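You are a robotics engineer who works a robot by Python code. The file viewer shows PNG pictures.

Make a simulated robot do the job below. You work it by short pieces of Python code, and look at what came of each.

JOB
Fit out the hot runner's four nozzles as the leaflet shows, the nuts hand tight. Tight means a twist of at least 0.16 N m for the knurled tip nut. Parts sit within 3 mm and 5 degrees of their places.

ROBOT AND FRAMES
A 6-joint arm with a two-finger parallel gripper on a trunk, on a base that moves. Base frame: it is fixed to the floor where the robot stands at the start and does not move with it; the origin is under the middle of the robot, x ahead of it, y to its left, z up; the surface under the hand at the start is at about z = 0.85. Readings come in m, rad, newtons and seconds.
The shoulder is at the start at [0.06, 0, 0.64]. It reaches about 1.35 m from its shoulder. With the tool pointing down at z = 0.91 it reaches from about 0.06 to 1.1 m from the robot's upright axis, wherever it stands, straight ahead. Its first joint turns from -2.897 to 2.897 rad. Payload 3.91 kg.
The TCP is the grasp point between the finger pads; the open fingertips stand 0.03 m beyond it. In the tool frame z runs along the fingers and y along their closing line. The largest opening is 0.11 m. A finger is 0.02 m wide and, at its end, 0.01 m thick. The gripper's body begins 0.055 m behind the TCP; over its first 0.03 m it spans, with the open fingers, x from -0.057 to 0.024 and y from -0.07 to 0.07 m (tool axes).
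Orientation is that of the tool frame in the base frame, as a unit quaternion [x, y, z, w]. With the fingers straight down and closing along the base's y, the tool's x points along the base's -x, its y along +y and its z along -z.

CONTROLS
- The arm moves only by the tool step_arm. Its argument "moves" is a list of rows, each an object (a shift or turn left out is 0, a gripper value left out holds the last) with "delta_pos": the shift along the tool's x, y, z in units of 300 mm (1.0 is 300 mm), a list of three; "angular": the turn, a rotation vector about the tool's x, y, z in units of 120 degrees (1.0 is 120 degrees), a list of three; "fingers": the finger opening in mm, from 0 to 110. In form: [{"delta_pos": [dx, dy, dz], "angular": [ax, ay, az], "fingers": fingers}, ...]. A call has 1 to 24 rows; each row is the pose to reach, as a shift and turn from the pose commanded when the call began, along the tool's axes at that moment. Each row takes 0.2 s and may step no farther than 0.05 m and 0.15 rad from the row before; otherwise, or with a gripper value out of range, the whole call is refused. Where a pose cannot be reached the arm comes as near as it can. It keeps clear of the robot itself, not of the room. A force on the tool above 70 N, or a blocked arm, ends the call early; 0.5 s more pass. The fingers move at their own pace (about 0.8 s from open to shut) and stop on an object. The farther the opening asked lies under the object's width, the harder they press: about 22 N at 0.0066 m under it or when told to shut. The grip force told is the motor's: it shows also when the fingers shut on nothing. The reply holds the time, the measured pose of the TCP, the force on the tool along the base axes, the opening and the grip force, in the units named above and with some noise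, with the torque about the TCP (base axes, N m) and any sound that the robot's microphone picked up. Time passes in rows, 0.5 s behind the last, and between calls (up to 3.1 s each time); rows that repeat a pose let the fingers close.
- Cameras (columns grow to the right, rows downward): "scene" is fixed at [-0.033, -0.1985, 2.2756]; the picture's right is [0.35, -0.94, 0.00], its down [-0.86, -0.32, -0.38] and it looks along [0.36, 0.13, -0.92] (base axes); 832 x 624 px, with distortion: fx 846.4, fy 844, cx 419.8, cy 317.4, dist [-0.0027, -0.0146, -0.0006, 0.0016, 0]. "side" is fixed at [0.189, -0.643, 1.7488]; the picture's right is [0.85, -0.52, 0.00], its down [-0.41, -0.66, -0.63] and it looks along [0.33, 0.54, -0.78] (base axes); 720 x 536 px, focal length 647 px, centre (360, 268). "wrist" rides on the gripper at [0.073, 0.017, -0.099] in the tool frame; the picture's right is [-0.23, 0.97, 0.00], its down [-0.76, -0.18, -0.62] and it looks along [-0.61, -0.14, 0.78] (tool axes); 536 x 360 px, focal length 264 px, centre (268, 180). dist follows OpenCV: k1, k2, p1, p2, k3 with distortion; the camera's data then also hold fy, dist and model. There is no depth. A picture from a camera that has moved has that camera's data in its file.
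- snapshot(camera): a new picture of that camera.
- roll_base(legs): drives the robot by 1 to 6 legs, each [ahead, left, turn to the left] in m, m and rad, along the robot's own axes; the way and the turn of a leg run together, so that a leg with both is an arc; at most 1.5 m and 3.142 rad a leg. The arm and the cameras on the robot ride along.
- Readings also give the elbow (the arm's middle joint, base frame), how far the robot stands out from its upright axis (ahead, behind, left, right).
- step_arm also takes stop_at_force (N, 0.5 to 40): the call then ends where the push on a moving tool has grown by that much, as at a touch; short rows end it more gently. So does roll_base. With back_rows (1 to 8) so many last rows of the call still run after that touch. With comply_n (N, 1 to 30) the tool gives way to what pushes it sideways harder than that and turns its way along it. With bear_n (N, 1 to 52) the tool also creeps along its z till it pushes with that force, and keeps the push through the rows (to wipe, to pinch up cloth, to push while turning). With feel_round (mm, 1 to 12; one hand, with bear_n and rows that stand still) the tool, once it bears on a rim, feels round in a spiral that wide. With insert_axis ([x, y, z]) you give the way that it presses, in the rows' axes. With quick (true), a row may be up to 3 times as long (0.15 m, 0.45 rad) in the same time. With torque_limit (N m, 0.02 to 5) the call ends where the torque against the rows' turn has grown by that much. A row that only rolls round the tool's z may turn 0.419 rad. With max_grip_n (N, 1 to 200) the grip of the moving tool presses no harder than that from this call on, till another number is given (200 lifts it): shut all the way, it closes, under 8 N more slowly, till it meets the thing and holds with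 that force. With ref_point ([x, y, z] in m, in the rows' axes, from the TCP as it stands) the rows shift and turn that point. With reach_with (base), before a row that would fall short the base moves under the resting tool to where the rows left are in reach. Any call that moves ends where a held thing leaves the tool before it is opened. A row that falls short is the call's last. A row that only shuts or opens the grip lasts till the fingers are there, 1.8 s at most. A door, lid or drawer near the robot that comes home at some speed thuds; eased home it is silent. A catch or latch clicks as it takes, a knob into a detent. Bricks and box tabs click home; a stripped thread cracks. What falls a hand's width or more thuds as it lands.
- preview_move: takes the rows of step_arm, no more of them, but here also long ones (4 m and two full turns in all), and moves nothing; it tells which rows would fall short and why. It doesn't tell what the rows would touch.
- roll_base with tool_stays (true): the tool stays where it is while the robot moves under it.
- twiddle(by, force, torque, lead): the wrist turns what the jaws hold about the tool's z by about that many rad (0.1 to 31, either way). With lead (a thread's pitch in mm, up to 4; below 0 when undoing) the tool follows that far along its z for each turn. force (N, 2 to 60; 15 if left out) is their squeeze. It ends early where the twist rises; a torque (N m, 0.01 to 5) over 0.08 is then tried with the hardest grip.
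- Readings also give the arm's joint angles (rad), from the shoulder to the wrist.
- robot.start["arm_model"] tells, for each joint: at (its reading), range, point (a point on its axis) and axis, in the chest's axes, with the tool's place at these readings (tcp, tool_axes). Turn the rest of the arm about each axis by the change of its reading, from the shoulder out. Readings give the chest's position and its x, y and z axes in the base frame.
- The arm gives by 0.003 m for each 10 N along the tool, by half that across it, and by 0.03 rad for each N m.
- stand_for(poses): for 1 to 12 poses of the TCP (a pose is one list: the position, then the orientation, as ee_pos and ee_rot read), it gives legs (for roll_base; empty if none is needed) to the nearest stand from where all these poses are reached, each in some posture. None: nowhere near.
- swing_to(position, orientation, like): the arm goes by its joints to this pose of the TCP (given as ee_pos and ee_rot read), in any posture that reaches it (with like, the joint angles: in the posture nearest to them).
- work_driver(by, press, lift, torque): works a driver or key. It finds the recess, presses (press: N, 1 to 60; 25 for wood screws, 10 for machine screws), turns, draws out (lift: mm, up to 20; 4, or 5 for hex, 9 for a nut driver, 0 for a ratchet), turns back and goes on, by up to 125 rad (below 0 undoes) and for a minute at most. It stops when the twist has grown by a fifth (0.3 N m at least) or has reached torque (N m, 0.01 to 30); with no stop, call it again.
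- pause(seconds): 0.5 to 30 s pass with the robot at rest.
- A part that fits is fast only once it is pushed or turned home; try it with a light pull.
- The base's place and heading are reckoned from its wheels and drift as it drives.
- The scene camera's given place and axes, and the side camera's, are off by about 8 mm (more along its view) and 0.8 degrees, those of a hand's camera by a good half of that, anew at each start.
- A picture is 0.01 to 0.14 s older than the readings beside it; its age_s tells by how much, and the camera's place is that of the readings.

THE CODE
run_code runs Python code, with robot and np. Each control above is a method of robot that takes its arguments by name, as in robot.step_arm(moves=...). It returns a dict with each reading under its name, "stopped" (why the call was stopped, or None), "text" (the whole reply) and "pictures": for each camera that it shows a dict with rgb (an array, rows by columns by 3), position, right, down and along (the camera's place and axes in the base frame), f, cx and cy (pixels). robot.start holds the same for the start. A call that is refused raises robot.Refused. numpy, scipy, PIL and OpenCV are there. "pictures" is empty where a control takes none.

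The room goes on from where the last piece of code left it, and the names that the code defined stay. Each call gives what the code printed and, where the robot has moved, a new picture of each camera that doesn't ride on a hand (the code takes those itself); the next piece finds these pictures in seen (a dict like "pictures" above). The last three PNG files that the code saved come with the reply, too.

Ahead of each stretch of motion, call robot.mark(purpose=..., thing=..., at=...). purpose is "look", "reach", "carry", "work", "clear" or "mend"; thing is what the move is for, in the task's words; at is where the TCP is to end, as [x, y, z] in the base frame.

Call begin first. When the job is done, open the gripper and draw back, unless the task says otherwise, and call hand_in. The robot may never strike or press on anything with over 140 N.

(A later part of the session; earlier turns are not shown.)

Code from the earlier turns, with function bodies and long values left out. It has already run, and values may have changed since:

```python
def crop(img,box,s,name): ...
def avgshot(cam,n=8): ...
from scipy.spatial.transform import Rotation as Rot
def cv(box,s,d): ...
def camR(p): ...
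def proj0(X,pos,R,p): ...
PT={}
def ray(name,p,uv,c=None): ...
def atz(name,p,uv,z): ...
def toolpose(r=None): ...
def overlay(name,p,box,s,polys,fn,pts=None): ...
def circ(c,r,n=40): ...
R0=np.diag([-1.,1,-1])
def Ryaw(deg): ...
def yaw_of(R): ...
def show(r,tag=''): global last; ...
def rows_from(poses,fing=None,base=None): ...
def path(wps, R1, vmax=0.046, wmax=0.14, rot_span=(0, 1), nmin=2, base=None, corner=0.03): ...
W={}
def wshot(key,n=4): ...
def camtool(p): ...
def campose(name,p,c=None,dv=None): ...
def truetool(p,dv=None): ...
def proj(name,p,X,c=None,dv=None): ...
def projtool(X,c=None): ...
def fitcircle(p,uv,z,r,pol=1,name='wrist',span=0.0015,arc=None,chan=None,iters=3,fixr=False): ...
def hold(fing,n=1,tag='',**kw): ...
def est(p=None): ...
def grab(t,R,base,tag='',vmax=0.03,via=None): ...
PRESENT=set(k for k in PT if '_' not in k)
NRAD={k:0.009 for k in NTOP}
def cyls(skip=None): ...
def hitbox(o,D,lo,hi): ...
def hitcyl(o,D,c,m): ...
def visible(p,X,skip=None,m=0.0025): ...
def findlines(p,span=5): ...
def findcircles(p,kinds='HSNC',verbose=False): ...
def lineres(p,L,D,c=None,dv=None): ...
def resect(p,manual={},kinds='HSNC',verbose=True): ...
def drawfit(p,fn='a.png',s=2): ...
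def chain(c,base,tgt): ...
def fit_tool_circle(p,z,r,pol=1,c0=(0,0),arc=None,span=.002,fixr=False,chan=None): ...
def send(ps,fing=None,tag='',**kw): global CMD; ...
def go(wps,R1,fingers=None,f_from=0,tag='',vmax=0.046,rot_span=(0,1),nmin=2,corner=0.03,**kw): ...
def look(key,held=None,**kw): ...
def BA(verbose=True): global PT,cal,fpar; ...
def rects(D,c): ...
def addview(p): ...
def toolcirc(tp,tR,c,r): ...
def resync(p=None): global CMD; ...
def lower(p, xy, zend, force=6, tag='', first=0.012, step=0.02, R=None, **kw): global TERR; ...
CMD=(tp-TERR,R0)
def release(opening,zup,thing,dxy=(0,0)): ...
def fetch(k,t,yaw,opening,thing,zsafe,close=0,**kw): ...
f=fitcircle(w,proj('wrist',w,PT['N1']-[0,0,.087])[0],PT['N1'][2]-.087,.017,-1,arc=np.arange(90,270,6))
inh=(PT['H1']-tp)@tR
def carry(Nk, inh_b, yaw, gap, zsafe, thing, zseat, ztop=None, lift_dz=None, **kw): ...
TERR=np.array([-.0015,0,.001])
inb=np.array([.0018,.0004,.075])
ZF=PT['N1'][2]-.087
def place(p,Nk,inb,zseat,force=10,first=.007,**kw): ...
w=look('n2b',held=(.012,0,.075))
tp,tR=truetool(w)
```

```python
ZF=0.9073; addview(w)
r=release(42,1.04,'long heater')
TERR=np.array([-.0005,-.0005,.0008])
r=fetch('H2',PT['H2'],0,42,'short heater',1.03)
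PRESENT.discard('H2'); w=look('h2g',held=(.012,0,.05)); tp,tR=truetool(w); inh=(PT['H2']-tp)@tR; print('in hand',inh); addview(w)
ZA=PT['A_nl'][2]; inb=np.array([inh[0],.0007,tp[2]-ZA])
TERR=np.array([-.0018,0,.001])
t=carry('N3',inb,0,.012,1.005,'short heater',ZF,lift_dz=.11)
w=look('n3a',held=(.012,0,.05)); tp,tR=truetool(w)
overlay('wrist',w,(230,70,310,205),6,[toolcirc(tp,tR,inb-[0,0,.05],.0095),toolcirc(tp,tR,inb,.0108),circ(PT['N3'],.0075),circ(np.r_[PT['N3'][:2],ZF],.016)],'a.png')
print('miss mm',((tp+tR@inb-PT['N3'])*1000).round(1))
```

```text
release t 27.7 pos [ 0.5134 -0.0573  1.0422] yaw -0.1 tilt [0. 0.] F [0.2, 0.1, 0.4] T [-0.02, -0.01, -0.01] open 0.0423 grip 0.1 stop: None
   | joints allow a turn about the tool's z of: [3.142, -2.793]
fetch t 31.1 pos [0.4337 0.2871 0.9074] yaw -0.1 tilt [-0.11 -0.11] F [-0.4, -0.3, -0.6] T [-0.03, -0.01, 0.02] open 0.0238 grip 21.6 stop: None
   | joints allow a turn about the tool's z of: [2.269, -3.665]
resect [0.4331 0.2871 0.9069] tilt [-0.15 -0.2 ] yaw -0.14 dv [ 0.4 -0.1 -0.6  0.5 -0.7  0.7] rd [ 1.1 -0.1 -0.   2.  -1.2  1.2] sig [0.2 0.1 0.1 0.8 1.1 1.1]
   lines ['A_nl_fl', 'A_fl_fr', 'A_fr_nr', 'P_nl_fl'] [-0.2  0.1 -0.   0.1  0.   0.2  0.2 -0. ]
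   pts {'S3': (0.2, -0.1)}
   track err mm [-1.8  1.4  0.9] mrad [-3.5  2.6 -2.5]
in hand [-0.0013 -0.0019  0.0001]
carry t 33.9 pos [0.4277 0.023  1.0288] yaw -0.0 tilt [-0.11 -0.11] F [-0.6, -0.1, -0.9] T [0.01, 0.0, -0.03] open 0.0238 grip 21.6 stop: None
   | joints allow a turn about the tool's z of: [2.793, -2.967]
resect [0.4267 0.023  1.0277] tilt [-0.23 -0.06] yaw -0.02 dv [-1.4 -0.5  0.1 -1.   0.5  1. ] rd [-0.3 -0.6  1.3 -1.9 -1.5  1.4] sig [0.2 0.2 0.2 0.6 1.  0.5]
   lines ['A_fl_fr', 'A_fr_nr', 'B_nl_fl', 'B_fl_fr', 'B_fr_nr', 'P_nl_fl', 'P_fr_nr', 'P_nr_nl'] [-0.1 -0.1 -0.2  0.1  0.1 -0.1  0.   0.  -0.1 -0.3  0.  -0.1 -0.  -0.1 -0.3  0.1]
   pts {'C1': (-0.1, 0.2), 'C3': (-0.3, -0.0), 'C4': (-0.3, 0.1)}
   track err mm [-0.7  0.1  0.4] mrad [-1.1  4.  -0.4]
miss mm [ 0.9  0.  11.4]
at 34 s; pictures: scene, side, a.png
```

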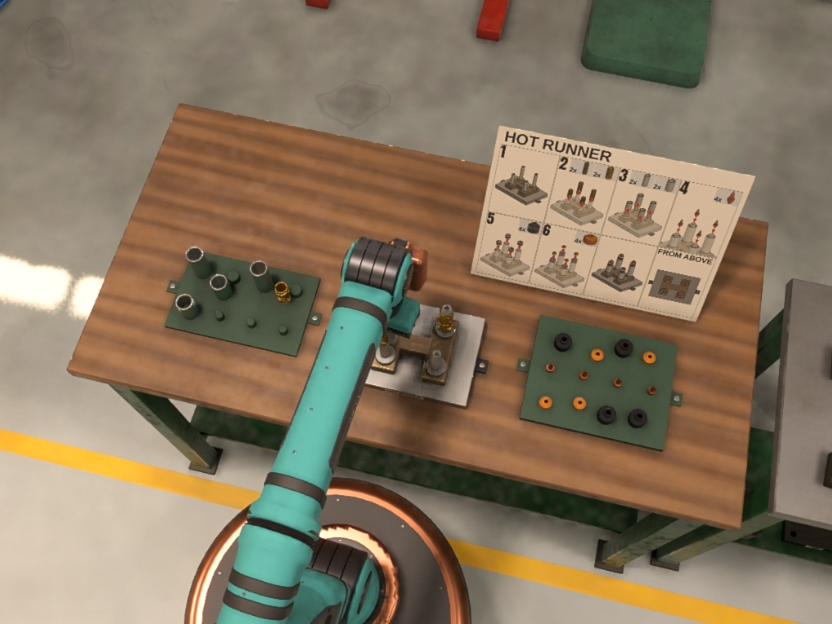

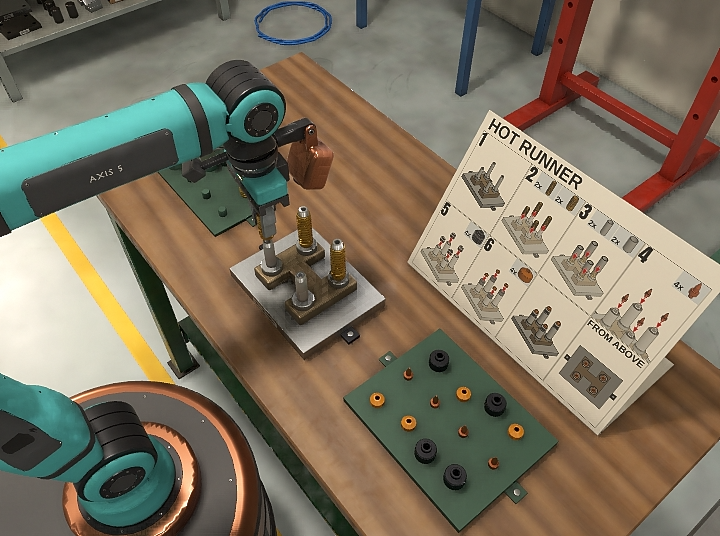

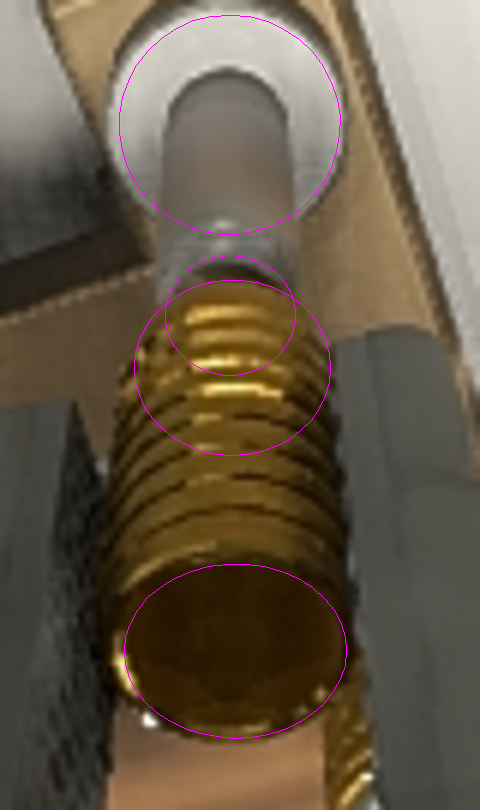

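```python
addview(w); inb[1]=.0004
r=place(w,'N3',inb,ZF-.0008)
w=look('n3b',held=(.012,0,.05)); tp,tR=truetool(w); print('miss mm',((tp+tR@inb-np.r_[PT['N3'][:2],ZF])*1000).round(1))
assert abs(tp[2]-inb[2]-ZF)<.002
addview(w)
r=release(42,1.03,'short heater')
TERR=np.array([-.0015,.0003,.0008])
r=fetch('H3',PT['H3'],40,42,'short heater',1.03)
PRESENT.discard('H3'); w=look('h3g',held=(.012,0,.05)); tp,tR=truetool(w); inh=(PT['H3']-tp)@tR; print('in hand',inh); addview(w)
inb=np.array([inh[0],.0004,tp[2]-ZA])
TERR=np.array([-.0012,0,.0007])
t=carry('N4',inb,40,.012,1.015,'short heater',ZF,lift_dz=.12)
w=look('n4a',held=(.012,0,.05)); addview(w); BA(); tp,tR=truetool(w)
overlay('wrist',w,(230,70,310,205),6,[toolcirc(tp,tR,inb-[0,0,.05],.0095),toolcirc(tp,tR,inb,.0108),circ(PT['N4'],.0075),circ(np.r_[PT['N4'][:2],ZF],.017)],'a.png')
print('miss mm',((tp+tR@inb-PT['N4'])*1000).round(1))
```

```text
place t 37.2 pos [0.4253 0.0236 0.9568] yaw -0.1 tilt [-0.   -0.11] F [2.4, -0.5, 0.3] T [-0.02, -0.08, 0.0] open 0.0238 grip 22.2 stop: None
   | joints allow a turn about the tool's z of: [2.793, -2.967]
resect [0.4253 0.0233 0.9568] tilt [-0.12 -0.11] yaw -0.04 dv [-1.1  1.2  0.6 -0.1 -1.   1.3] rd [-1.1  1.5  0.6 -0.2 -3.  -0. ] sig [0.1 0.1 0.1 0.5 0.8 0.6]
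   lines ['A_fl_fr', 'A_fr_nr', 'B_nl_fl', 'B_fl_fr', 'P_nl_fl', 'P_fr_nr', 'P_nr_nl'] [-0.1 -0.  -0.2  0.1  0.1 -0.1  0.   0.   0.1 -0.2 -0.3 -0.  -0.2  0.2]
   pts {'N3': (0.1, 0.1), 'N4': (-0.3, -0.0)}
   track err mm [-1.3  0.   1.3] mrad [-2.   2.  -0.7]
miss mm [-0.4 -0.1  0.2]
release t 39.1 pos [0.4271 0.0245 1.0301] yaw -0.1 tilt [-0.11 -0.11] F [0.0, 0.1, 0.6] T [0.01, -0.01, -0.01] open 0.0419 grip 0.0 stop: None
   | joints allow a turn about the tool's z of: [2.793, -2.967]
fetch t 41.9 pos [0.4795 0.2438 0.9088] yaw 40.2 tilt [-0.11 -0.04] F [-0.1, 0.0, 1.0] T [-0.02, 0.04, 0.0] open 0.0241 grip 21.7 stop: None
   | joints allow a turn about the tool's z of: [3.142, -2.793]
resect [0.4786 0.2443 0.9078] tilt [-0.19  0.04] yaw 40.10 dv [ 0.7  0.5  0.7 -0.6 -0.7  1.3] rd [ 1.6  0.   1.7 -2.  -2.2  3.7] sig [0.7 0.2 0.8 1.3 1.3 1.3]
   lines ['A_fr_nr'] [-0. -0.]
   pts {}
   track err mm [-1.8  0.9  1.8] mrad [0.8 3.3 1.8]
in hand [ 0.0001 -0.0007  0.001 ]
carry t 44.9 pos [ 0.4374 -0.0656  1.0308] yaw 40.2 tilt [-0.04  0.11] F [0.5, -0.6, -1.1] T [0.03, 0.0, 0.0] open 0.0241 grip 22.1 stop: None
   | joints allow a turn about the tool's z of: [3.84, -2.094]
resect [ 0.4355 -0.0657  1.0296] tilt [-0.18  0.11] yaw 40.08 dv [-0.   1.1  0.2  0.5 -0.2  1. ] rd [ 1.9  1.2  1.5  0.5 -2.7  3.8] sig [0.2 0.2 0.2 0.8 1.1 0.9]
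   lines ['A_fr_nr', 'B_nl_fl', 'B_fl_fr', 'P_nl_fl', 'P_fr_nr', 'P_nr_nl'] [-0.2 -0.1 -0.  -0.2 -0.1 -0.2 -0.6 -0.2 -0.3 -0.1 -0.2  0.2]
   pts {'N3': (0.2, 0.2)}
   track err mm [-3.9 -0.1  1. ] mrad [1.9 3.1 1.4]
wrist cal [ 0.0002 -0.0022 -0.0107 -0.0039  0.0006  0.0047] sig [0.0002 0.0005 0.0009 0.0009 0.0011 0.001 ] fpar [0.0009 0.0098 0.03  ] rms per view [0.3, 0.7, 0.5, 0.9, 0.6, 0.7, 0.6, 0.5, 0.6, 0.3, 0.7, 0.4, 0.4, 0.6, 0.8, 0.7]
{'N1': (499.2, 32.5, 991.7), 'N2': (510.4, -56.3, 991.7), 'N3': (427.9, 23.5, 966.8), 'N4': (439.1, -65.3, 966.8)}
miss mm [-3.2 -0.4 12.8]
at 45 s; pictures: scene, side, a.png
```

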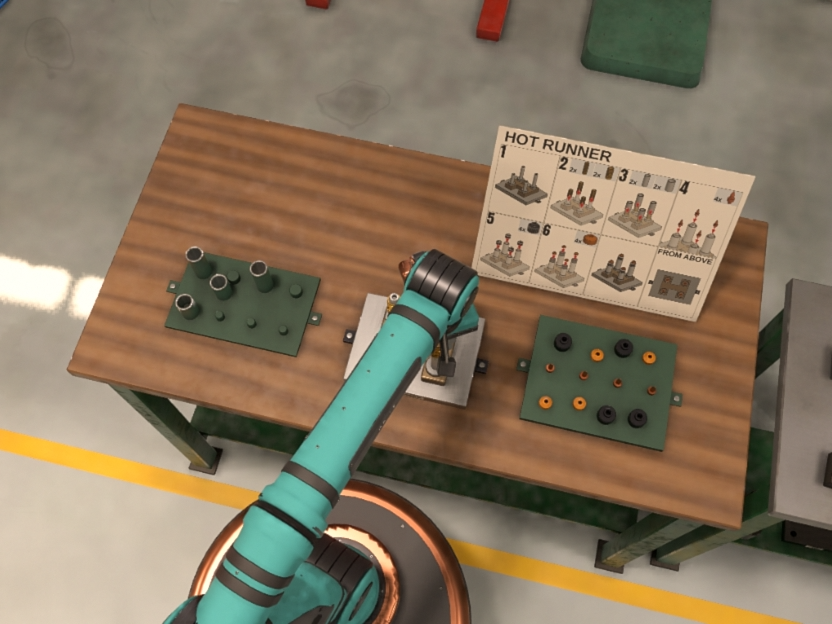

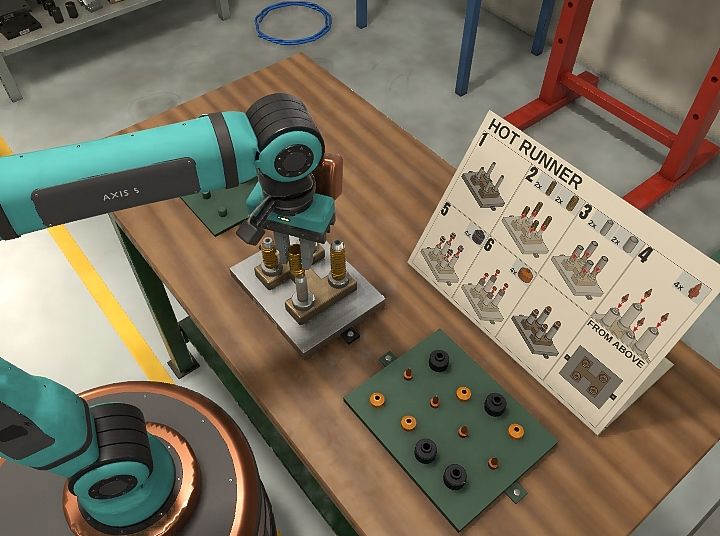

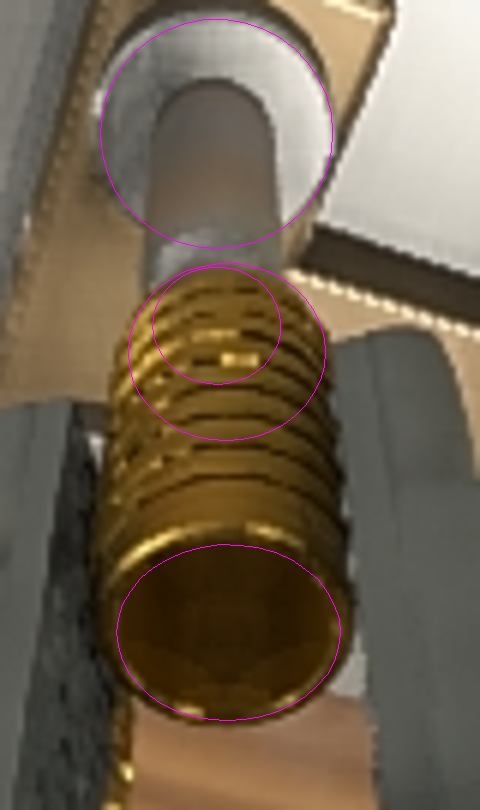

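```python
r=place(w,'N4',inb,ZF-.0008)
w=look('n4b',held=(.012,0,.05)); tp,tR=truetool(w); print('miss mm',((tp+tR@inb-np.r_[PT['N4'][:2],ZF])*1000).round(1))
assert abs(tp[2]-inb[2]-ZF)<.002
addview(w)
for k in NRAD: NRAD[k]=.012
r=release(46,1.035,'short heater')
w=look('n4c'); addview(w); drawfit(w,'a.png')
TERR=np.array([-.002,.0003,.001])
r=fetch('S4',PT['S4'],0,46,'long sleeve',1.04)
PRESENT.discard('S4'); w=look('s4g',held=(.015,0,.075)); tp,tR=truetool(w); inh=(PT['S4']-tp)@tR; print('in hand',inh); addview(w)
ZA=PT['A_nl'][2]; inb=np.array([inh[0],.0003,tp[2]-ZA])
TERR=np.array([-.0022,0,.001])
t=carry('N1',inb,0,.012,1.015,'long sleeve',ZF,lift_dz=.11)
w=look('n1d',held=(.015,0,.075)); addview(w); tp,tR=truetool(w)
overlay('wrist',w,(220,60,320,215),6,[toolcirc(tp,tR,inb-[0,0,.074],.0133),toolcirc(tp,tR,inb,.015),circ(PT['N1'],.0075),circ(np.r_[PT['N1'][:2],ZF],.017)],'b.png')
print('miss mm',((tp+tR@inb-PT['N1'])*1000).round(1))
```

```text
place t 48.3 pos [ 0.4411 -0.0655  0.9577] yaw 39.9 tilt [-0.15  0.07] F [-7.9, -1.3, 1.9] T [0.0, 0.04, 0.0] open 0.0241 grip 21.6 stop: None
   | joints allow a turn about the tool's z of: [3.84, -2.094]
resect [ 0.44   -0.0654  0.9574] tilt [-0.27  0.07] yaw 40.02 dv [-0.4  1.  -0.8 -0.2 -0.6  0.3] rd [ 0.7  0.9 -0.5 -0.2 -2.8 -2.2] sig [0.1 0.1 0.1 0.7 0.9 0.8]
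   lines ['A_fr_nr', 'B_nl_fl', 'B_fl_fr', 'P_nl_fl', 'P_fr_nr', 'P_nr_nl'] [-0.3 -0.2  0.  -0.  -0.1 -0.1 -0.6 -0.5  0.1  0.  -0.2  0.4]
   pts {'N4': (0.4, 0.2)}
   track err mm [-2.6 -0.2  2. ] mrad [1.2 4.8 0.4]
miss mm [ 0.3  0.2 -0.1]
release t 51.6 pos [ 0.4412 -0.0653  1.0349] yaw 40.1 tilt [-0.08  0.22] F [-0.8, 0.1, 0.0] T [-0.02, -0.01, 0.03] open 0.046 grip 0.0 stop: None
   | joints allow a turn about the tool's z of: [3.84, -2.094]
resect [ 0.441  -0.0638  1.0348] tilt [-0.23  0.09] yaw 40.09 dv [ 0.2  2.2  1.1 -0.1  0.3 -0.8] rd [ 0.4  0.7  1.2  2.1 -2.3 -0. ] sig [0.2 0.2 0.2 0.8 1.  0.8]
   lines ['A_fr_nr', 'B_nl_fl', 'B_fl_fr', 'P_nl_fl', 'P_fl_fr', 'P_fr_nr', 'P_nr_nl'] [-0.2 -0.2 -0.1 -0.2 -0.1 -0.2 -0.5 -0.4 -0.2 -0.1 -0.  -0.  -0.   0. ]
   pts {'N2': (0.3, 0.1), 'N3': (0.0, 0.2), 'N4': (0.4, 0.9)}
   track err mm [-1.6  1.4 -0.2] mrad [1.6 4.  1.6]
fetch t 54.8 pos [0.4939 0.2878 0.9325] yaw 0.2 tilt [-0.    0.23] F [-1.3, 0.0, 0.4] T [0.01, 0.01, 0.01] open 0.0303 grip 21.4 stop: None
   | joints allow a turn about the tool's z of: [2.269, -3.491]
resect [0.4935 0.2873 0.9323] tilt [-0.04  0.18] yaw 0.23 dv [ 0.1 -0.3  0.  -1.4  0.4  0.9] rd [ 0.5  0.1  0.2 -0.5 -0.3  1. ] sig [0.1 0.1 0.2 1.  1.  0.7]
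   lines ['A_fl_fr', 'A_fr_nr', 'P_nl_fl', 'P_fl_fr'] [-0.2 -0.2  0.1 -0.   0.  -0.1 -0.   0.1]
   pts {'S3': (0.1, 0.2)}
   track err mm [ 1.1 -0.8  1.8] mrad [3.1 0.7 4. ]
in hand [0.0031 0.0011 0.0008]
carry t 57.4 pos [0.5055 0.0317 1.0787] yaw 0.2 tilt [-0.    0.23] F [0.0, -0.3, -1.0] T [-0.01, 0.01, 0.04] open 0.0305 grip 22.4 stop: None
   | joints allow a turn about the tool's z of: [2.793, -2.967]
resect [0.5053 0.0315 1.0787] tilt [-0.02  0.14] yaw 0.19 dv [-0.1  0.5  0.8 -2.6 -0.1 -0.1] rd [ 0.1  0.6  0.8 -1.1 -0.5  0.6] sig [0.2 0.2 0.2 0.7 0.9 0.5]
   lines ['A_fl_fr', 'A_fr_nr', 'B_nl_fl', 'B_fl_fr', 'P_nl_fl', 'P_fl_fr', 'P_fr_nr'] [-0.2  0.  -0.1  0.1 -0.  -0.1 -0.  -0.1  0.   0.   0.2  0.1  0.1  0.2]
   pts {'C1': (-0.1, 0.1), 'C3': (-0.0, -0.1), 'N2': (0.1, -0.0), 'N4': (0.3, -0.2)}
   track err mm [ 0.9 -0.7  1.1] mrad [2.5 0.4 3.3]
miss mm [ 3.  -0.6 12.1]
at 57 s; pictures: scene, side, a.png, b.png
```

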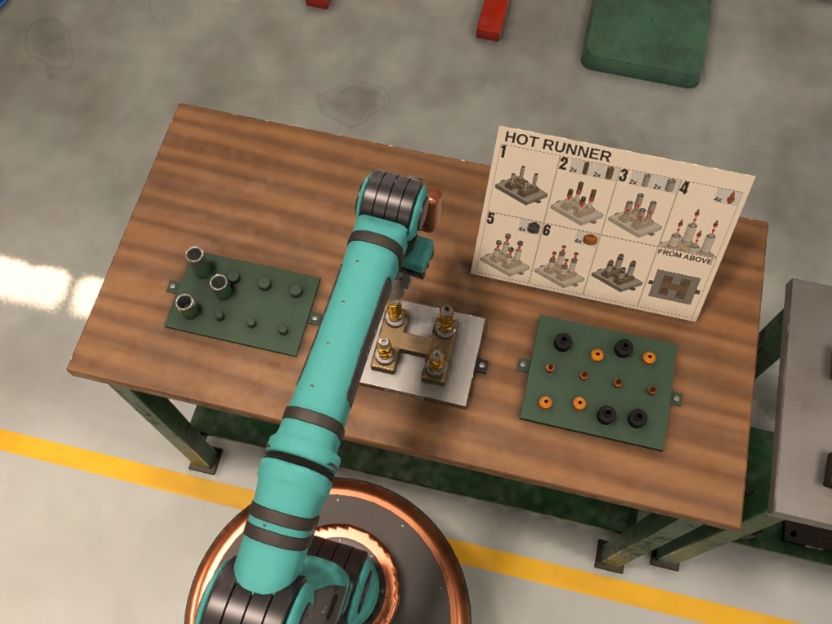

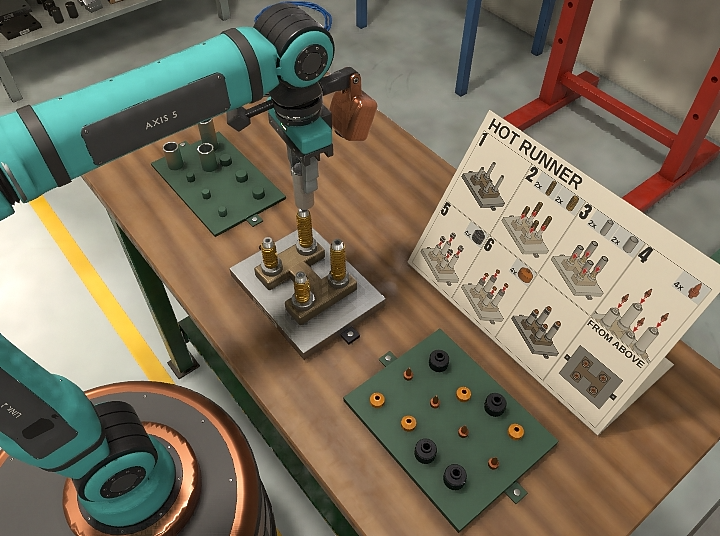

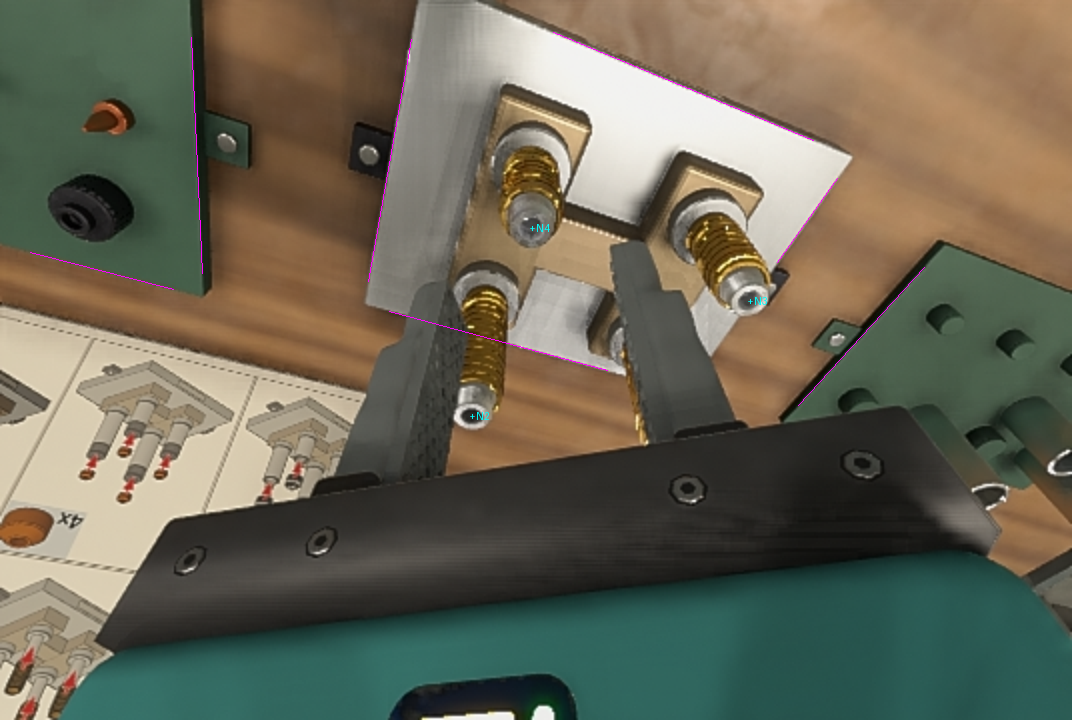

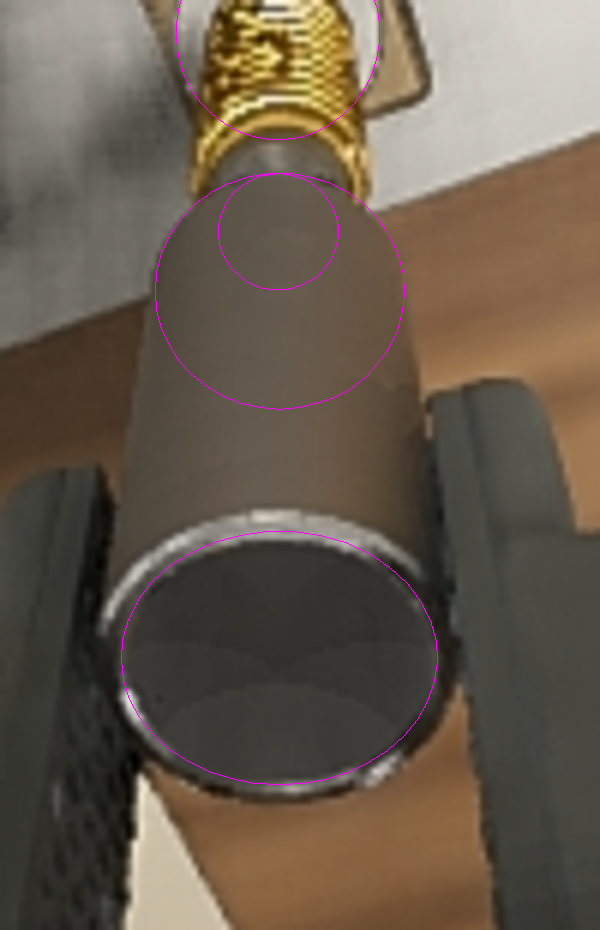

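```python
def seat(w,Nk,inb,zseat,held,key,tol=.002,**kw):
    r=place(w,Nk,inb,zseat-.0008,**kw)
    p=look(key,held=held); tp,tR=truetool(p); m=tp+tR@inb-np.r_[PT[Nk][:2],zseat]; print('miss mm',(m*1000).round(1))
    if r['stopped']:
        global CMD; CMD=(tp-TERR,CMD[1])
    assert abs(m[2])<tol,'not seated'
    addview(p); return p
def bring(k,Nk,yaw,thing,L,zsafe,opening=46,yaw2=None):
    global TERR
    TERR=np.clip(TERR,-.0015,.0015)*.7
    r=fetch(k,PT[k],yaw,opening,thing,1.04)
    PRESENT.discard(k); w=look(k+'g',held=(.015,0,L)); tp,tR=truetool(w); inh=(PT[k]-tp)@tR; print('in hand',inh); addview(w)
    assert abs(r['opening']-.030)<.002
    inb=np.array([inh[0],.0003,tp[2]-ZA]); TERR=np.clip(w['err'],-.0015,.0015)*[.6,.3,1]
    t=carry(Nk,inb,yaw if yaw2 is None else yaw2,.010,zsafe,thing,ZF,lift_dz=.11)
    w=look(k+'a',held=(.015,0,L)); addview(w); tp,tR=truetool(w)
    overlay('wrist',w,(220,60,320,215),5,[toolcirc(tp,tR,inb-[0,0,L],.0133),toolcirc(tp,tR,inb,.015),circ(PT[Nk],.0075),circ(np.r_[PT[Nk][:2],ZF],.017)],'b.png')
    print('miss mm',((tp+tR@inb-PT[Nk])*1000).round(1)); return w,inb
w=seat(w,'N1',inb,ZF,(.015,0,.075),'n1e'); NRAD['N1']=.015
r=release(46,1.04,'long sleeve')
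w,inb=bring('S1','N2',0,'long sleeve',.074,1.02)
```

```text
place t 61.8 pos [0.5022 0.0319 0.9825] yaw 0.2 tilt [0.11 0.23] F [1.3, 1.3, -1.3] T [0.04, -0.04, -0.01] open 0.0305 grip 21.7 stop: None
   | joints allow a turn about the tool's z of: [2.793, -2.967]
resect [0.5018 0.0317 0.982 ] tilt [-0.14  0.18] yaw 0.18 dv [-0.1  0.3  0.5 -1.4  2.3  1. ] rd [ 0.3  0.5  1.  -0.5 -2.   1.8] sig [0.2 0.1 0.1 0.6 1.3 0.6]
   lines ['A_fl_fr', 'A_fr_nr', 'B_nl_fl', 'B_fl_fr', 'P_nl_fl', 'P_fl_fr', 'P_fr_nr'] [-0.1 -0.1  0.1  0.1  0.1 -0.1 -0.  -0.1  0.   0.1 -0.2 -0.1  0.1  0.1]
   pts {'N1': (0.2, 0.9)}
   track err mm [ 0.4 -1.1  1.8] mrad [3.1 2.4 3.2]
miss mm [-0.6 -0.3 -0.1]
release t 63.3 pos [0.4995 0.0322 1.0412] yaw 0.2 tilt [-0.    0.23] F [0.8, -0.6, -0.6] T [0.0, 0.02, 0.04] open 0.0465 grip 0.1 stop: None
   | joints allow a turn about the tool's z of: [2.793, -2.967]
fetch t 66.5 pos [0.4722 0.4083 0.9338] yaw 0.2 tilt [-0.11  0.11] F [0.3, -0.4, 1.5] T [-0.03, -0.05, 0.01] open 0.0302 grip 21.7 stop: None
   | joints allow a turn about the tool's z of: [2.094, -3.665]
resect [0.4728 0.4073 0.9332] tilt [-0.12  0.15] yaw 0.24 dv [-0.  -0.4  0.7  0.5  0.3  0.1] rd [-0.6  0.6  1.3 -0.1  0.2 -0.1] sig [0.2 0.1 0.2 1.  1.1 1. ]
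   lines ['A_nl_fl', 'A_fl_fr', 'A_fr_nr'] [ 0.1 -0.1 -0.   0.  -0.1 -0.1]
   pts {'S3': (-0.2, 0.2)}
   track err mm [-2.2 -0.4  2.5] mrad [2.7 2.1 4.2]
in hand [-0.0028 -0.0001  0.0017]
carry t 70.1 pos [ 0.5078 -0.057   1.0776] yaw 0.2 tilt [-0.11  0.11] F [-0.5, 0.6, -1.6] T [0.01, 0.02, 0.04] open 0.0307 grip 22.2 stop: None
   | joints allow a turn about the tool's z of: [3.142, -2.793]
resect [ 0.5074 -0.0569  1.0778] tilt [-0.21  0.14] yaw 0.21 dv [-0.   0.4 -0.  -0.  -0.5 -0.5] rd [ 0.3  0.3 -0.2 -0.6 -2.1 -0.1] sig [0.3 0.2 0.1 0.6 1.1 0.4]
   lines ['A_fl_fr', 'A_fr_nr', 'B_nl_fl', 'B_fl_fr', 'B_fr_nr', 'B_nr_nl', 'P_nl_fl', 'P_fl_fr', 'P_fr_nr'] [-0.1 -0.   0.1  0.2 -0.1 -0.2  0.   0.  -0.1 -0.2 -0.   0.1  0.1  0.2  0.2  0.1 -0.   0. ]
   pts {'C1': (-0.0, 0.1), 'C2': (-0.1, -0.0), 'C3': (0.1, -0.0), 'C4': (0.0, -0.1)}
   track err mm [-1.1 -0.5  1.8] mrad [2.5 3.6 3.6]
miss mm [-0.4 -0.1 10.3]
at 70 s; pictures: scene, side, b.png
```

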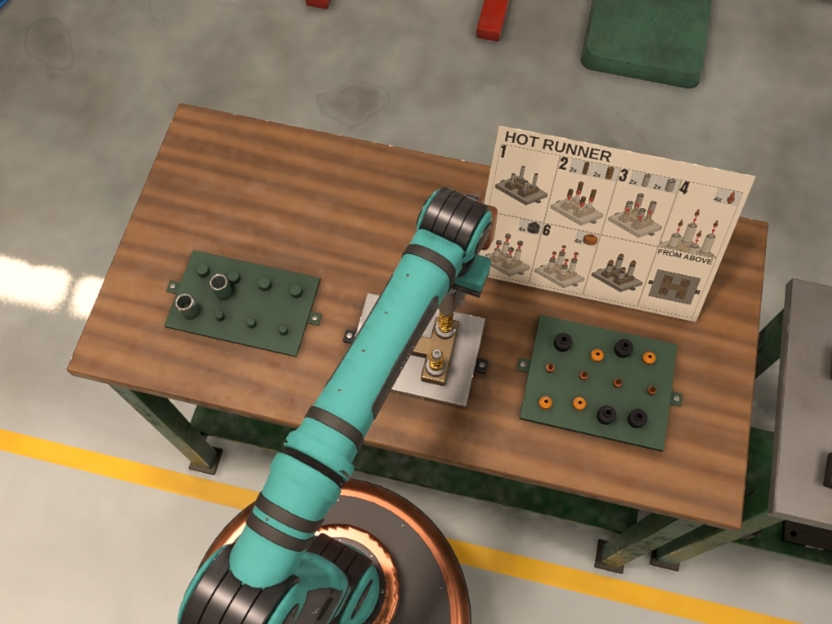

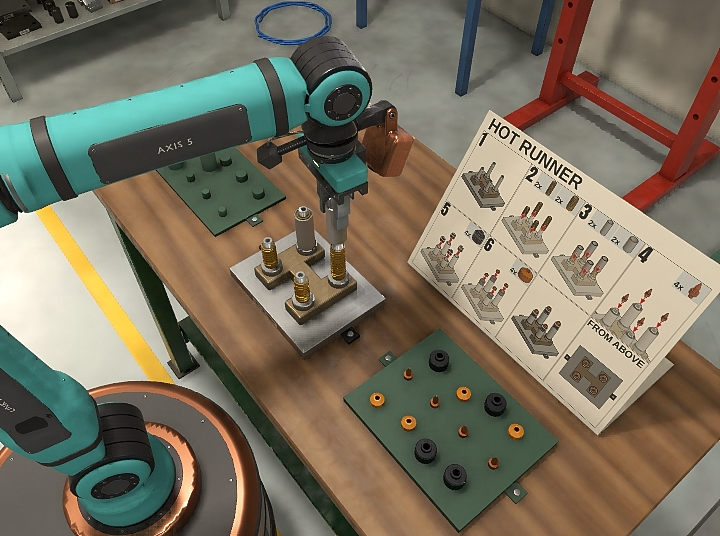

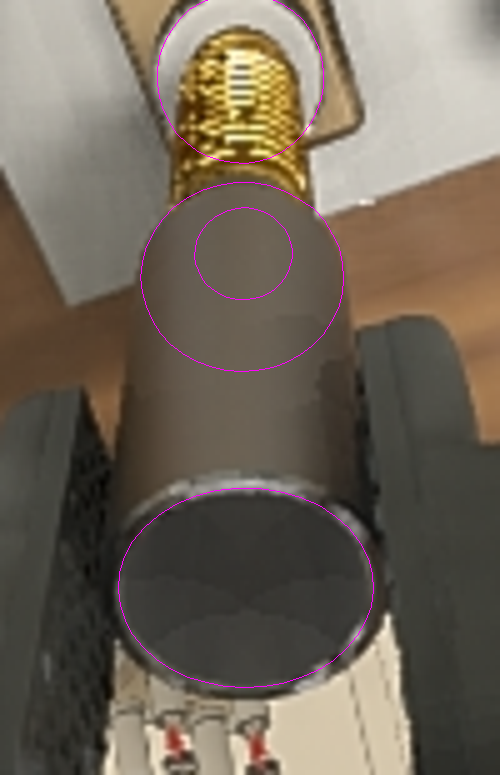

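```python
w=seat(w,'N2',inb,ZF,(.015,0,.075),'n2e'); NRAD['N2']=.015
r=release(46,1.04,'long sleeve')
CMD=(CMD[0],Rot.from_rotvec([.0026,.002,.0036]).as_matrix()@CMD[1])
w,inb=bring('S3','N3',0,'short sleeve',.049,1.005)
```

```text
place t 74.3 pos [ 0.5092 -0.057   0.9836] yaw 0.2 tilt [-0.    0.23] F [1.0, 1.3, 4.8] T [0.02, 0.03, -0.02] open 0.0307 grip 21.9 stop: None
   | joints allow a turn about the tool's z of: [3.142, -2.793]
resect [ 0.507  -0.0574  0.9831] tilt [-0.21  0.16] yaw 0.16 dv [ 0.4  1.  -0.8  0.2  1.9 -0.8] rd [ 2.6  1.4 -0.2  1.4 -1.9  0.5] sig [0.2 0.1 0.1 0.6 1.3 0.7]
   lines ['B_nl_fl', 'B_fl_fr', 'P_nl_fl', 'P_fl_fr', 'P_fr_nr'] [ 0.2 -0.1 -0.  -0.   0.1 -0.4 -0.5 -0.1 -0.1  0.2]
   pts {'C1': (-0.1, -0.1), 'C3': (0.1, -0.2), 'N2': (0.3, 1.4)}
   track err mm [-2.  -1.   2.6] mrad [2.8 3.7 2.7]
miss mm [-0.9 -0.5  0. ]
release t 76.6 pos [ 0.5072 -0.0563  1.0396] yaw 0.2 tilt [-0.12  0.23] F [-0.5, 0.1, 0.3] T [0.01, 0.0, 0.01] open 0.0465 grip 0.0 stop: None
   | joints allow a turn about the tool's z of: [3.142, -2.793]
fetch t 80.2 pos [0.451  0.3537 0.9066] yaw -0.2 tilt [ 0.23 -0.34] F [-1.3, 1.1, 0.9] T [0.0, -0.02, 0.03] open 0.03 grip 21.6 stop: None
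   | joints allow a turn about the tool's z of: [2.269, -3.665]
resect [0.4514 0.3531 0.906 ] tilt [ 0.14 -0.35] yaw -0.16 dv [ 1.5  0.3  0.8 -1.9 -1.2  0.5] rd [ 1.   1.   1.4 -1.8 -2.7 -0.7] sig [0.1 0.1 0.1 0.7 1.  0.7]
   lines ['A_nl_fl', 'A_fl_fr', 'A_fr_nr', 'A_nr_nl', 'P_nl_fl'] [-0.1  0.  -0.1  0.1 -0.1  0.  -0.1  0.  -0.1 -0. ]
   pts {'S2': (0.1, 0.0)}
   track err mm [ 1.4  0.2 -0.1] mrad [-6.2 -2.5 -2.8]
in hand [ 0.0021 -0.0006 -0.0012]
carry t 83.2 pos [0.4303 0.023  1.0274] yaw -0.2 tilt [ 0.11 -0.  ] F [-0.8, 0.5, -1.0] T [0.0, 0.01, 0.01] open 0.03 grip 22.2 stop: None
   | joints allow a turn about the tool's z of: [2.793, -2.967]
resect [0.4295 0.0225 1.0272] tilt [ 0.04 -0.04] yaw -0.22 dv [-0.4 -0.   0.3 -0.1 -0.6  0.8] rd [ 0.4  0.5  0.5  0.6 -1.9  0.6] sig [0.2 0.2 0.2 0.6 1.  0.5]
   lines ['A_fl_fr', 'A_fr_nr', 'B_nl_fl', 'B_fl_fr', 'B_fr_nr', 'P_nl_fl', 'P_fr_nr', 'P_nr_nl'] [-0.1  0.  -0.1  0.1  0.1 -0.1  0.1  0.  -0.1 -0.1  0.   0.1  0.1  0.  -0.1  0.1]
   pts {'C1': (-0.2, 0.2), 'C3': (-0.0, -0.1), 'C4': (0.0, -0.0)}
   track err mm [ 0.3 -0.7  1.9] mrad [-0.8 -0.7 -3.8]
miss mm [-0.4 -0.8 12. ]
at 83 s; pictures: scene, side, b.png
```

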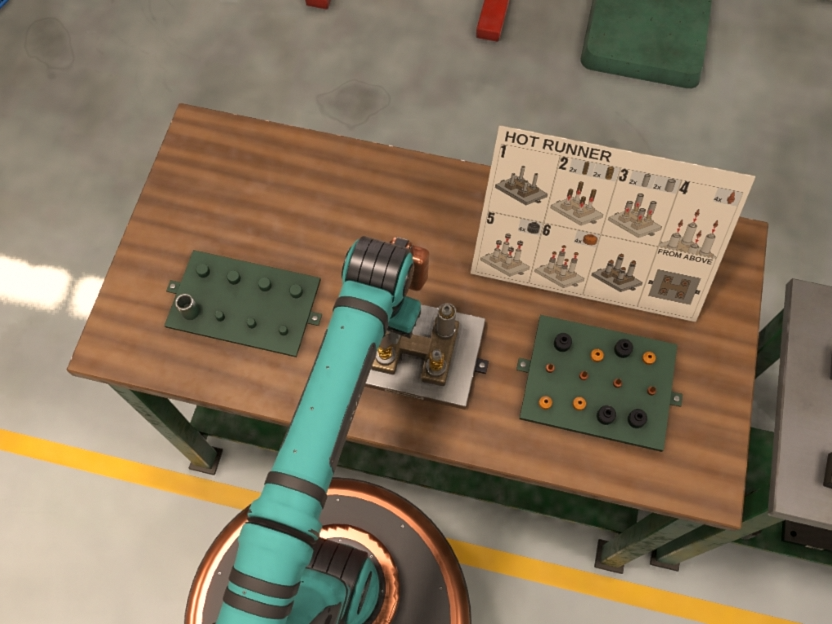

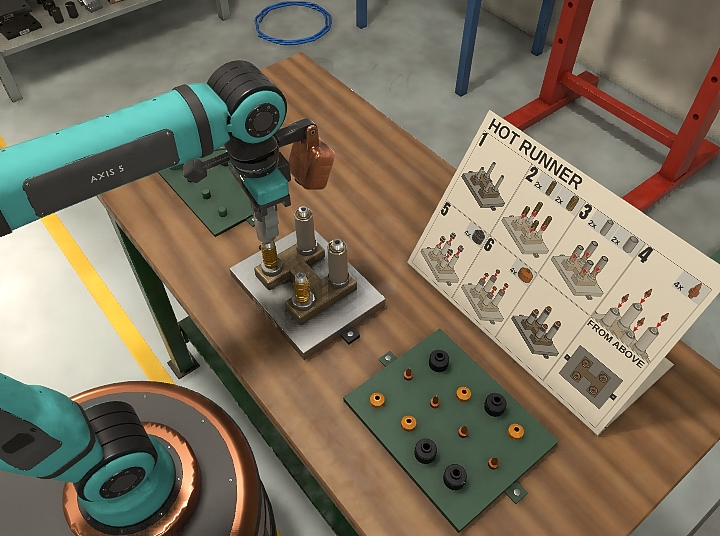

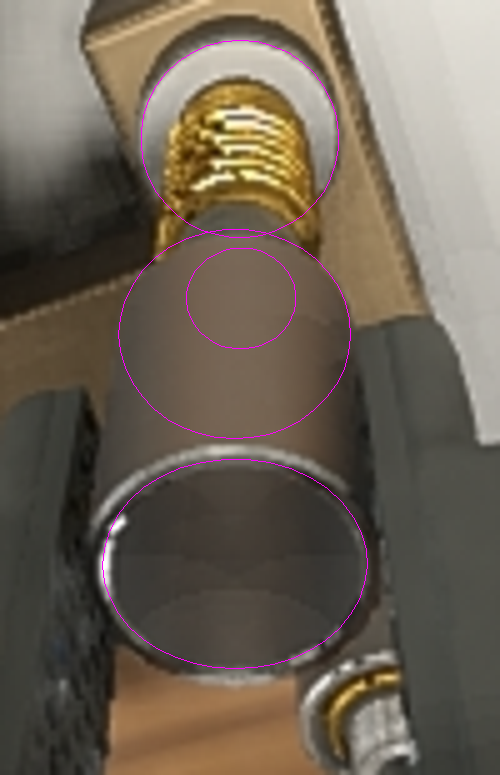

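```python
w=seat(w,'N3',inb,ZF,(.015,0,.05),'n3e'); NRAD['N3']=.015
r=release(46,1.03,'short sleeve')
w,inb=bring('S2','N4',0,'short sleeve',.049,1.0)
```

```text
place t 86.4 pos [0.4299 0.024  0.9573] yaw -0.2 tilt [ 0.11 -0.11] F [-1.1, -0.9, 3.5] T [-0.06, 0.0, 0.06] open 0.0301 grip 21.7 stop: None
   | joints allow a turn about the tool's z of: [2.793, -2.967]
resect [0.429  0.0233 0.956 ] tilt [ 0.08 -0.01] yaw -0.20 dv [ 0.5  1.8 -0.8  1.6 -1.1  0.3] rd [ 1.4  2.5  0.6 -0.3 -1.8 -0.3] sig [0.1 0.2 0.1 0.7 0.9 0.7]
   lines ['A_fl_fr', 'A_fr_nr', 'B_nl_fl', 'B_fl_fr', 'P_nl_fl', 'P_fr_nr', 'P_nr_nl'] [-0.   0.  -0.  -0.   0.  -0.   0.1  0.   0.6 -0.3 -0.3  0.  -0.1 -0.1]
   pts {'N3': (-0.9, -0.3)}
   track err mm [-0.6 -0.6  2.8] mrad [-0.1 -1.3 -3.5]
miss mm [-0.9  0.1  0.2]
release t 88.2 pos [0.4302 0.024  1.0309] yaw -0.2 tilt [ 0.11 -0.11] F [-0.2, 0.0, -0.3] T [-0.01, -0.02, 0.01] open 0.0461 grip 0.1 stop: None
   | joints allow a turn about the tool's z of: [2.793, -2.967]
fetch t 91.7 pos [0.3937 0.3942 0.9059] yaw -0.1 tilt [-0.   -0.23] F [0.5, 0.1, 0.9] T [-0.03, -0.03, -0.01] open 0.03 grip 22.0 stop: None
   | joints allow a turn about the tool's z of: [2.094, -3.84]
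resect [0.3944 0.3924 0.9058] tilt [-0.01 -0.24] yaw -0.25 dv [ 0.3 -0.3  1.2 -0.7 -0.   0.9] rd [-0.4  1.4  1.2 -0.5 -0.1  3.3] sig [0.1 0.1 0.3 1.  1.1 0.8]
   lines ['A_nl_fl', 'A_fr_nr', 'A_nr_nl', 'P_nl_fl', 'P_fl_fr'] [-0.1  0.  -0.  -0.  -0.3  0.  -0.4  0.  -0.2 -0.2]
   pts {}
   track err mm [ 1.7 -0.2 -0.3] mrad [-4.1  0.1 -4.4]
in hand [ 0.0014 -0.0003 -0.0013]
carry t 95.3 pos [ 0.4385 -0.0655  1.0261] yaw -0.1 tilt [-0.   -0.23] F [0.6, -0.2, -0.5] T [-0.01, 0.0, 0.0] open 0.03 grip 22.3 stop: None
   | joints allow a turn about the tool's z of: [3.142, -2.793]
resect [ 0.4378 -0.0649  1.0266] tilt [-0.09 -0.18] yaw -0.18 dv [ 0.3 -0.3  0.2  0.4 -0.6  1. ] rd [ 1.1 -0.9 -0.3 -0.4 -2.1  2.2] sig [0.2 0.2 0.1 0.5 1.  0.6]
   lines ['A_fr_nr', 'B_nl_fl', 'B_fl_fr', 'B_fr_nr', 'P_nl_fl', 'P_fr_nr', 'P_nr_nl'] [-0.1 -0.  -0.1 -0.1  0.  -0.  -0.1 -0.2 -0.2 -0.1 -0.   0.  -0.2  0.1]
   pts {'C1': (-0.0, -0.0), 'C2': (-0.0, 0.1), 'C3': (-0.0, -0.1), 'C4': (-0.1, 0.0), 'N1': (0.4, 0.1)}
   track err mm [-1.9  0.7  1.2] mrad [-3.2  1.5 -3.2]
miss mm [-2.9  0.6 11.5]
at 95 s; pictures: scene, side, b.png
```

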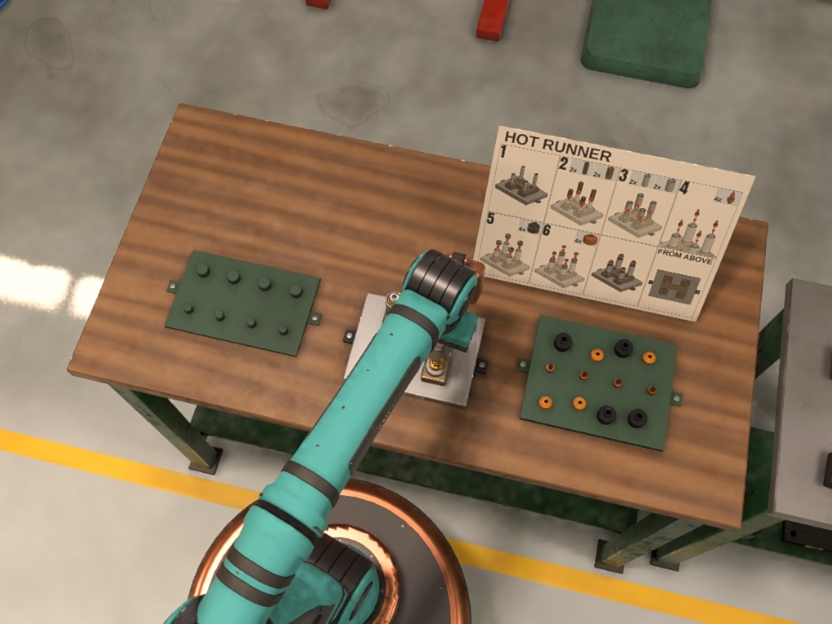

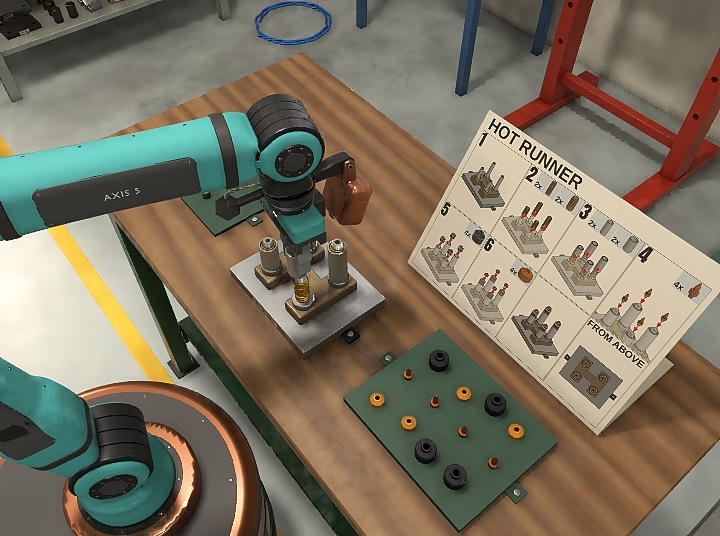

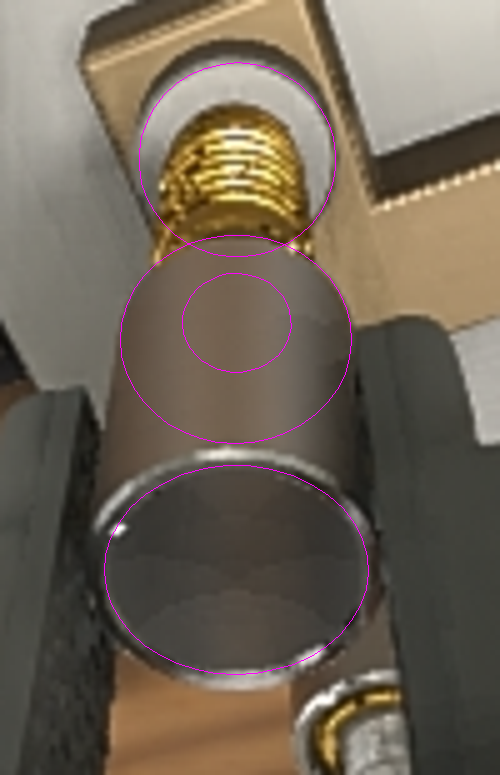

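```python
w=seat(w,'N4',inb+[-.0003,0,0],ZF,(.015,0,.05),'n4e'); NRAD['N4']=.015
r=release(30,1.03,'short sleeve') if False else release(46,1.03,'short sleeve')
w=look('n4f'); addview(w); BA(2)
crop(w['rgb'],(0,0,200,240),5,'a.png')
crop(W['n4b']['rgb'],(0,0,150,150),7,'b.png')
crop(W['n2b']['rgb'],(0,20,160,220),6,'c.png')
```

```text
place t 98.6 pos [ 0.4418 -0.0659  0.9568] yaw -0.1 tilt [-0.   -0.23] F [0.6, 0.2, 3.3] T [0.02, 0.05, -0.02] open 0.03 grip 22.2 stop: None
   | joints allow a turn about the tool's z of: [3.142, -2.793]
resect [ 0.441  -0.0655  0.9555] tilt [-0.14 -0.24] yaw -0.24 dv [ 0.   0.2  0.1 -2.   0.7  0.6] rd [ 0.8 -0.1  1.4 -1.8 -1.7  2.7] sig [0.1 0.1 0.1 0.6 0.9 0.7]
   lines ['B_nl_fl', 'B_fr_nr', 'P_nl_fl', 'P_fl_fr', 'P_fr_nr', 'P_nr_nl'] [-0.  -0.2 -0.1 -0.2  0.3 -0.4 -0.3  0.1 -0.   0.4 -0.1  0. ]
   pts {'C3': (-0.1, -0.1), 'C4': (-0.1, -0.0), 'N4': (0.7, -0.1)}
   track err mm [-1.2  0.6  2. ] mrad [-4.1  2.4 -4.1]
miss mm [ 0.6 -0.1 -0.1]
release t 100.4 pos [ 0.4411 -0.0662  1.03  ] yaw -0.1 tilt [-0.   -0.23] F [0.6, 0.1, -0.7] T [0.0, -0.01, -0.03] open 0.046 grip 0.1 stop: None
   | joints allow a turn about the tool's z of: [3.142, -2.793]
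resect [ 0.4411 -0.0656  1.0296] tilt [-0.11 -0.2 ] yaw -0.21 dv [-0.1  0.7  0.2 -0.4  1.5  1. ] rd [-0.1  0.   0.6 -0.8 -0.3  2.6] sig [0.2 0.1 0.1 0.5 1.  0.6]
   lines ['A_fr_nr', 'B_nl_fl', 'B_fl_fr', 'B_fr_nr', 'P_nl_fl', 'P_fl_fr', 'P_fr_nr', 'P_nr_nl'] [-0.1 -0.1 -0.1 -0.2  0.  -0.  -0.1 -0.1 -0.3 -0.2 -0.2 -0.1 -0.1  0.1 -0.1  0.1]
   pts {'C1': (-0.1, -0.0), 'C2': (-0.0, 0.1), 'C3': (-0.1, -0.2), 'C4': (-0.1, -0.1), 'N1': (0.1, -0.0), 'N2': (0.3, -0.0), 'N4': (0.3, 0.9)}
   track err mm [-1.1  0.6 -0.4] mrad [-3.5  1.8 -3.6]
wrist cal [ 0.0002 -0.0023 -0.0103 -0.0041  0.0011  0.0036] sig [0.0002 0.0005 0.0008 0.0007 0.0007 0.0006] fpar [0.0007 0.0097 0.03  ] rms per view [0.3, 0.7, 0.6, 0.9, 0.6, 0.7, 0.6, 0.5, 0.6, 0.3, 0.8, 0.4, 0.4, 0.6, 0.8, 0.7, 0.7, 0.8, 0.4, 0.5, 0.6, 0.4, 0.3, 1.0, 0.6, 0.4, 1.0, 0.7, 0.4, 0.6, 0.6]
{'C1': (572.2, -323.2, 874.5), 'C2': (600.1, -410.7, 874.5), 'C3': (456.1, -263.9, 874.5), 'C4': (475.1, -319.3, 874.5), 'K1': (572.6, -258.4, 886.9), 'K2': (600.0, -362.9, 886.9), 'K3': (470.5, -368.0, 886.9), 'K4': (483.4, -419.8, 886.9), 'N1': (499.8, 32.4, 990.8), 'N2': (511.1, -56.8, 990.8), 'N3': (428.3, 23.3, 966.2), 'N4': (439.6, -65.9, 966.1), 'T1': (520.5, -252.3, 865.2), 'T2': (527.7, -312.3, 865.2), 'T3': (535.7, -371.6, 865.2), 'T4': (543.2, -431.4, 865.2)}
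at 100 s; pictures: scene, side, a.png, b.png, c.png
```

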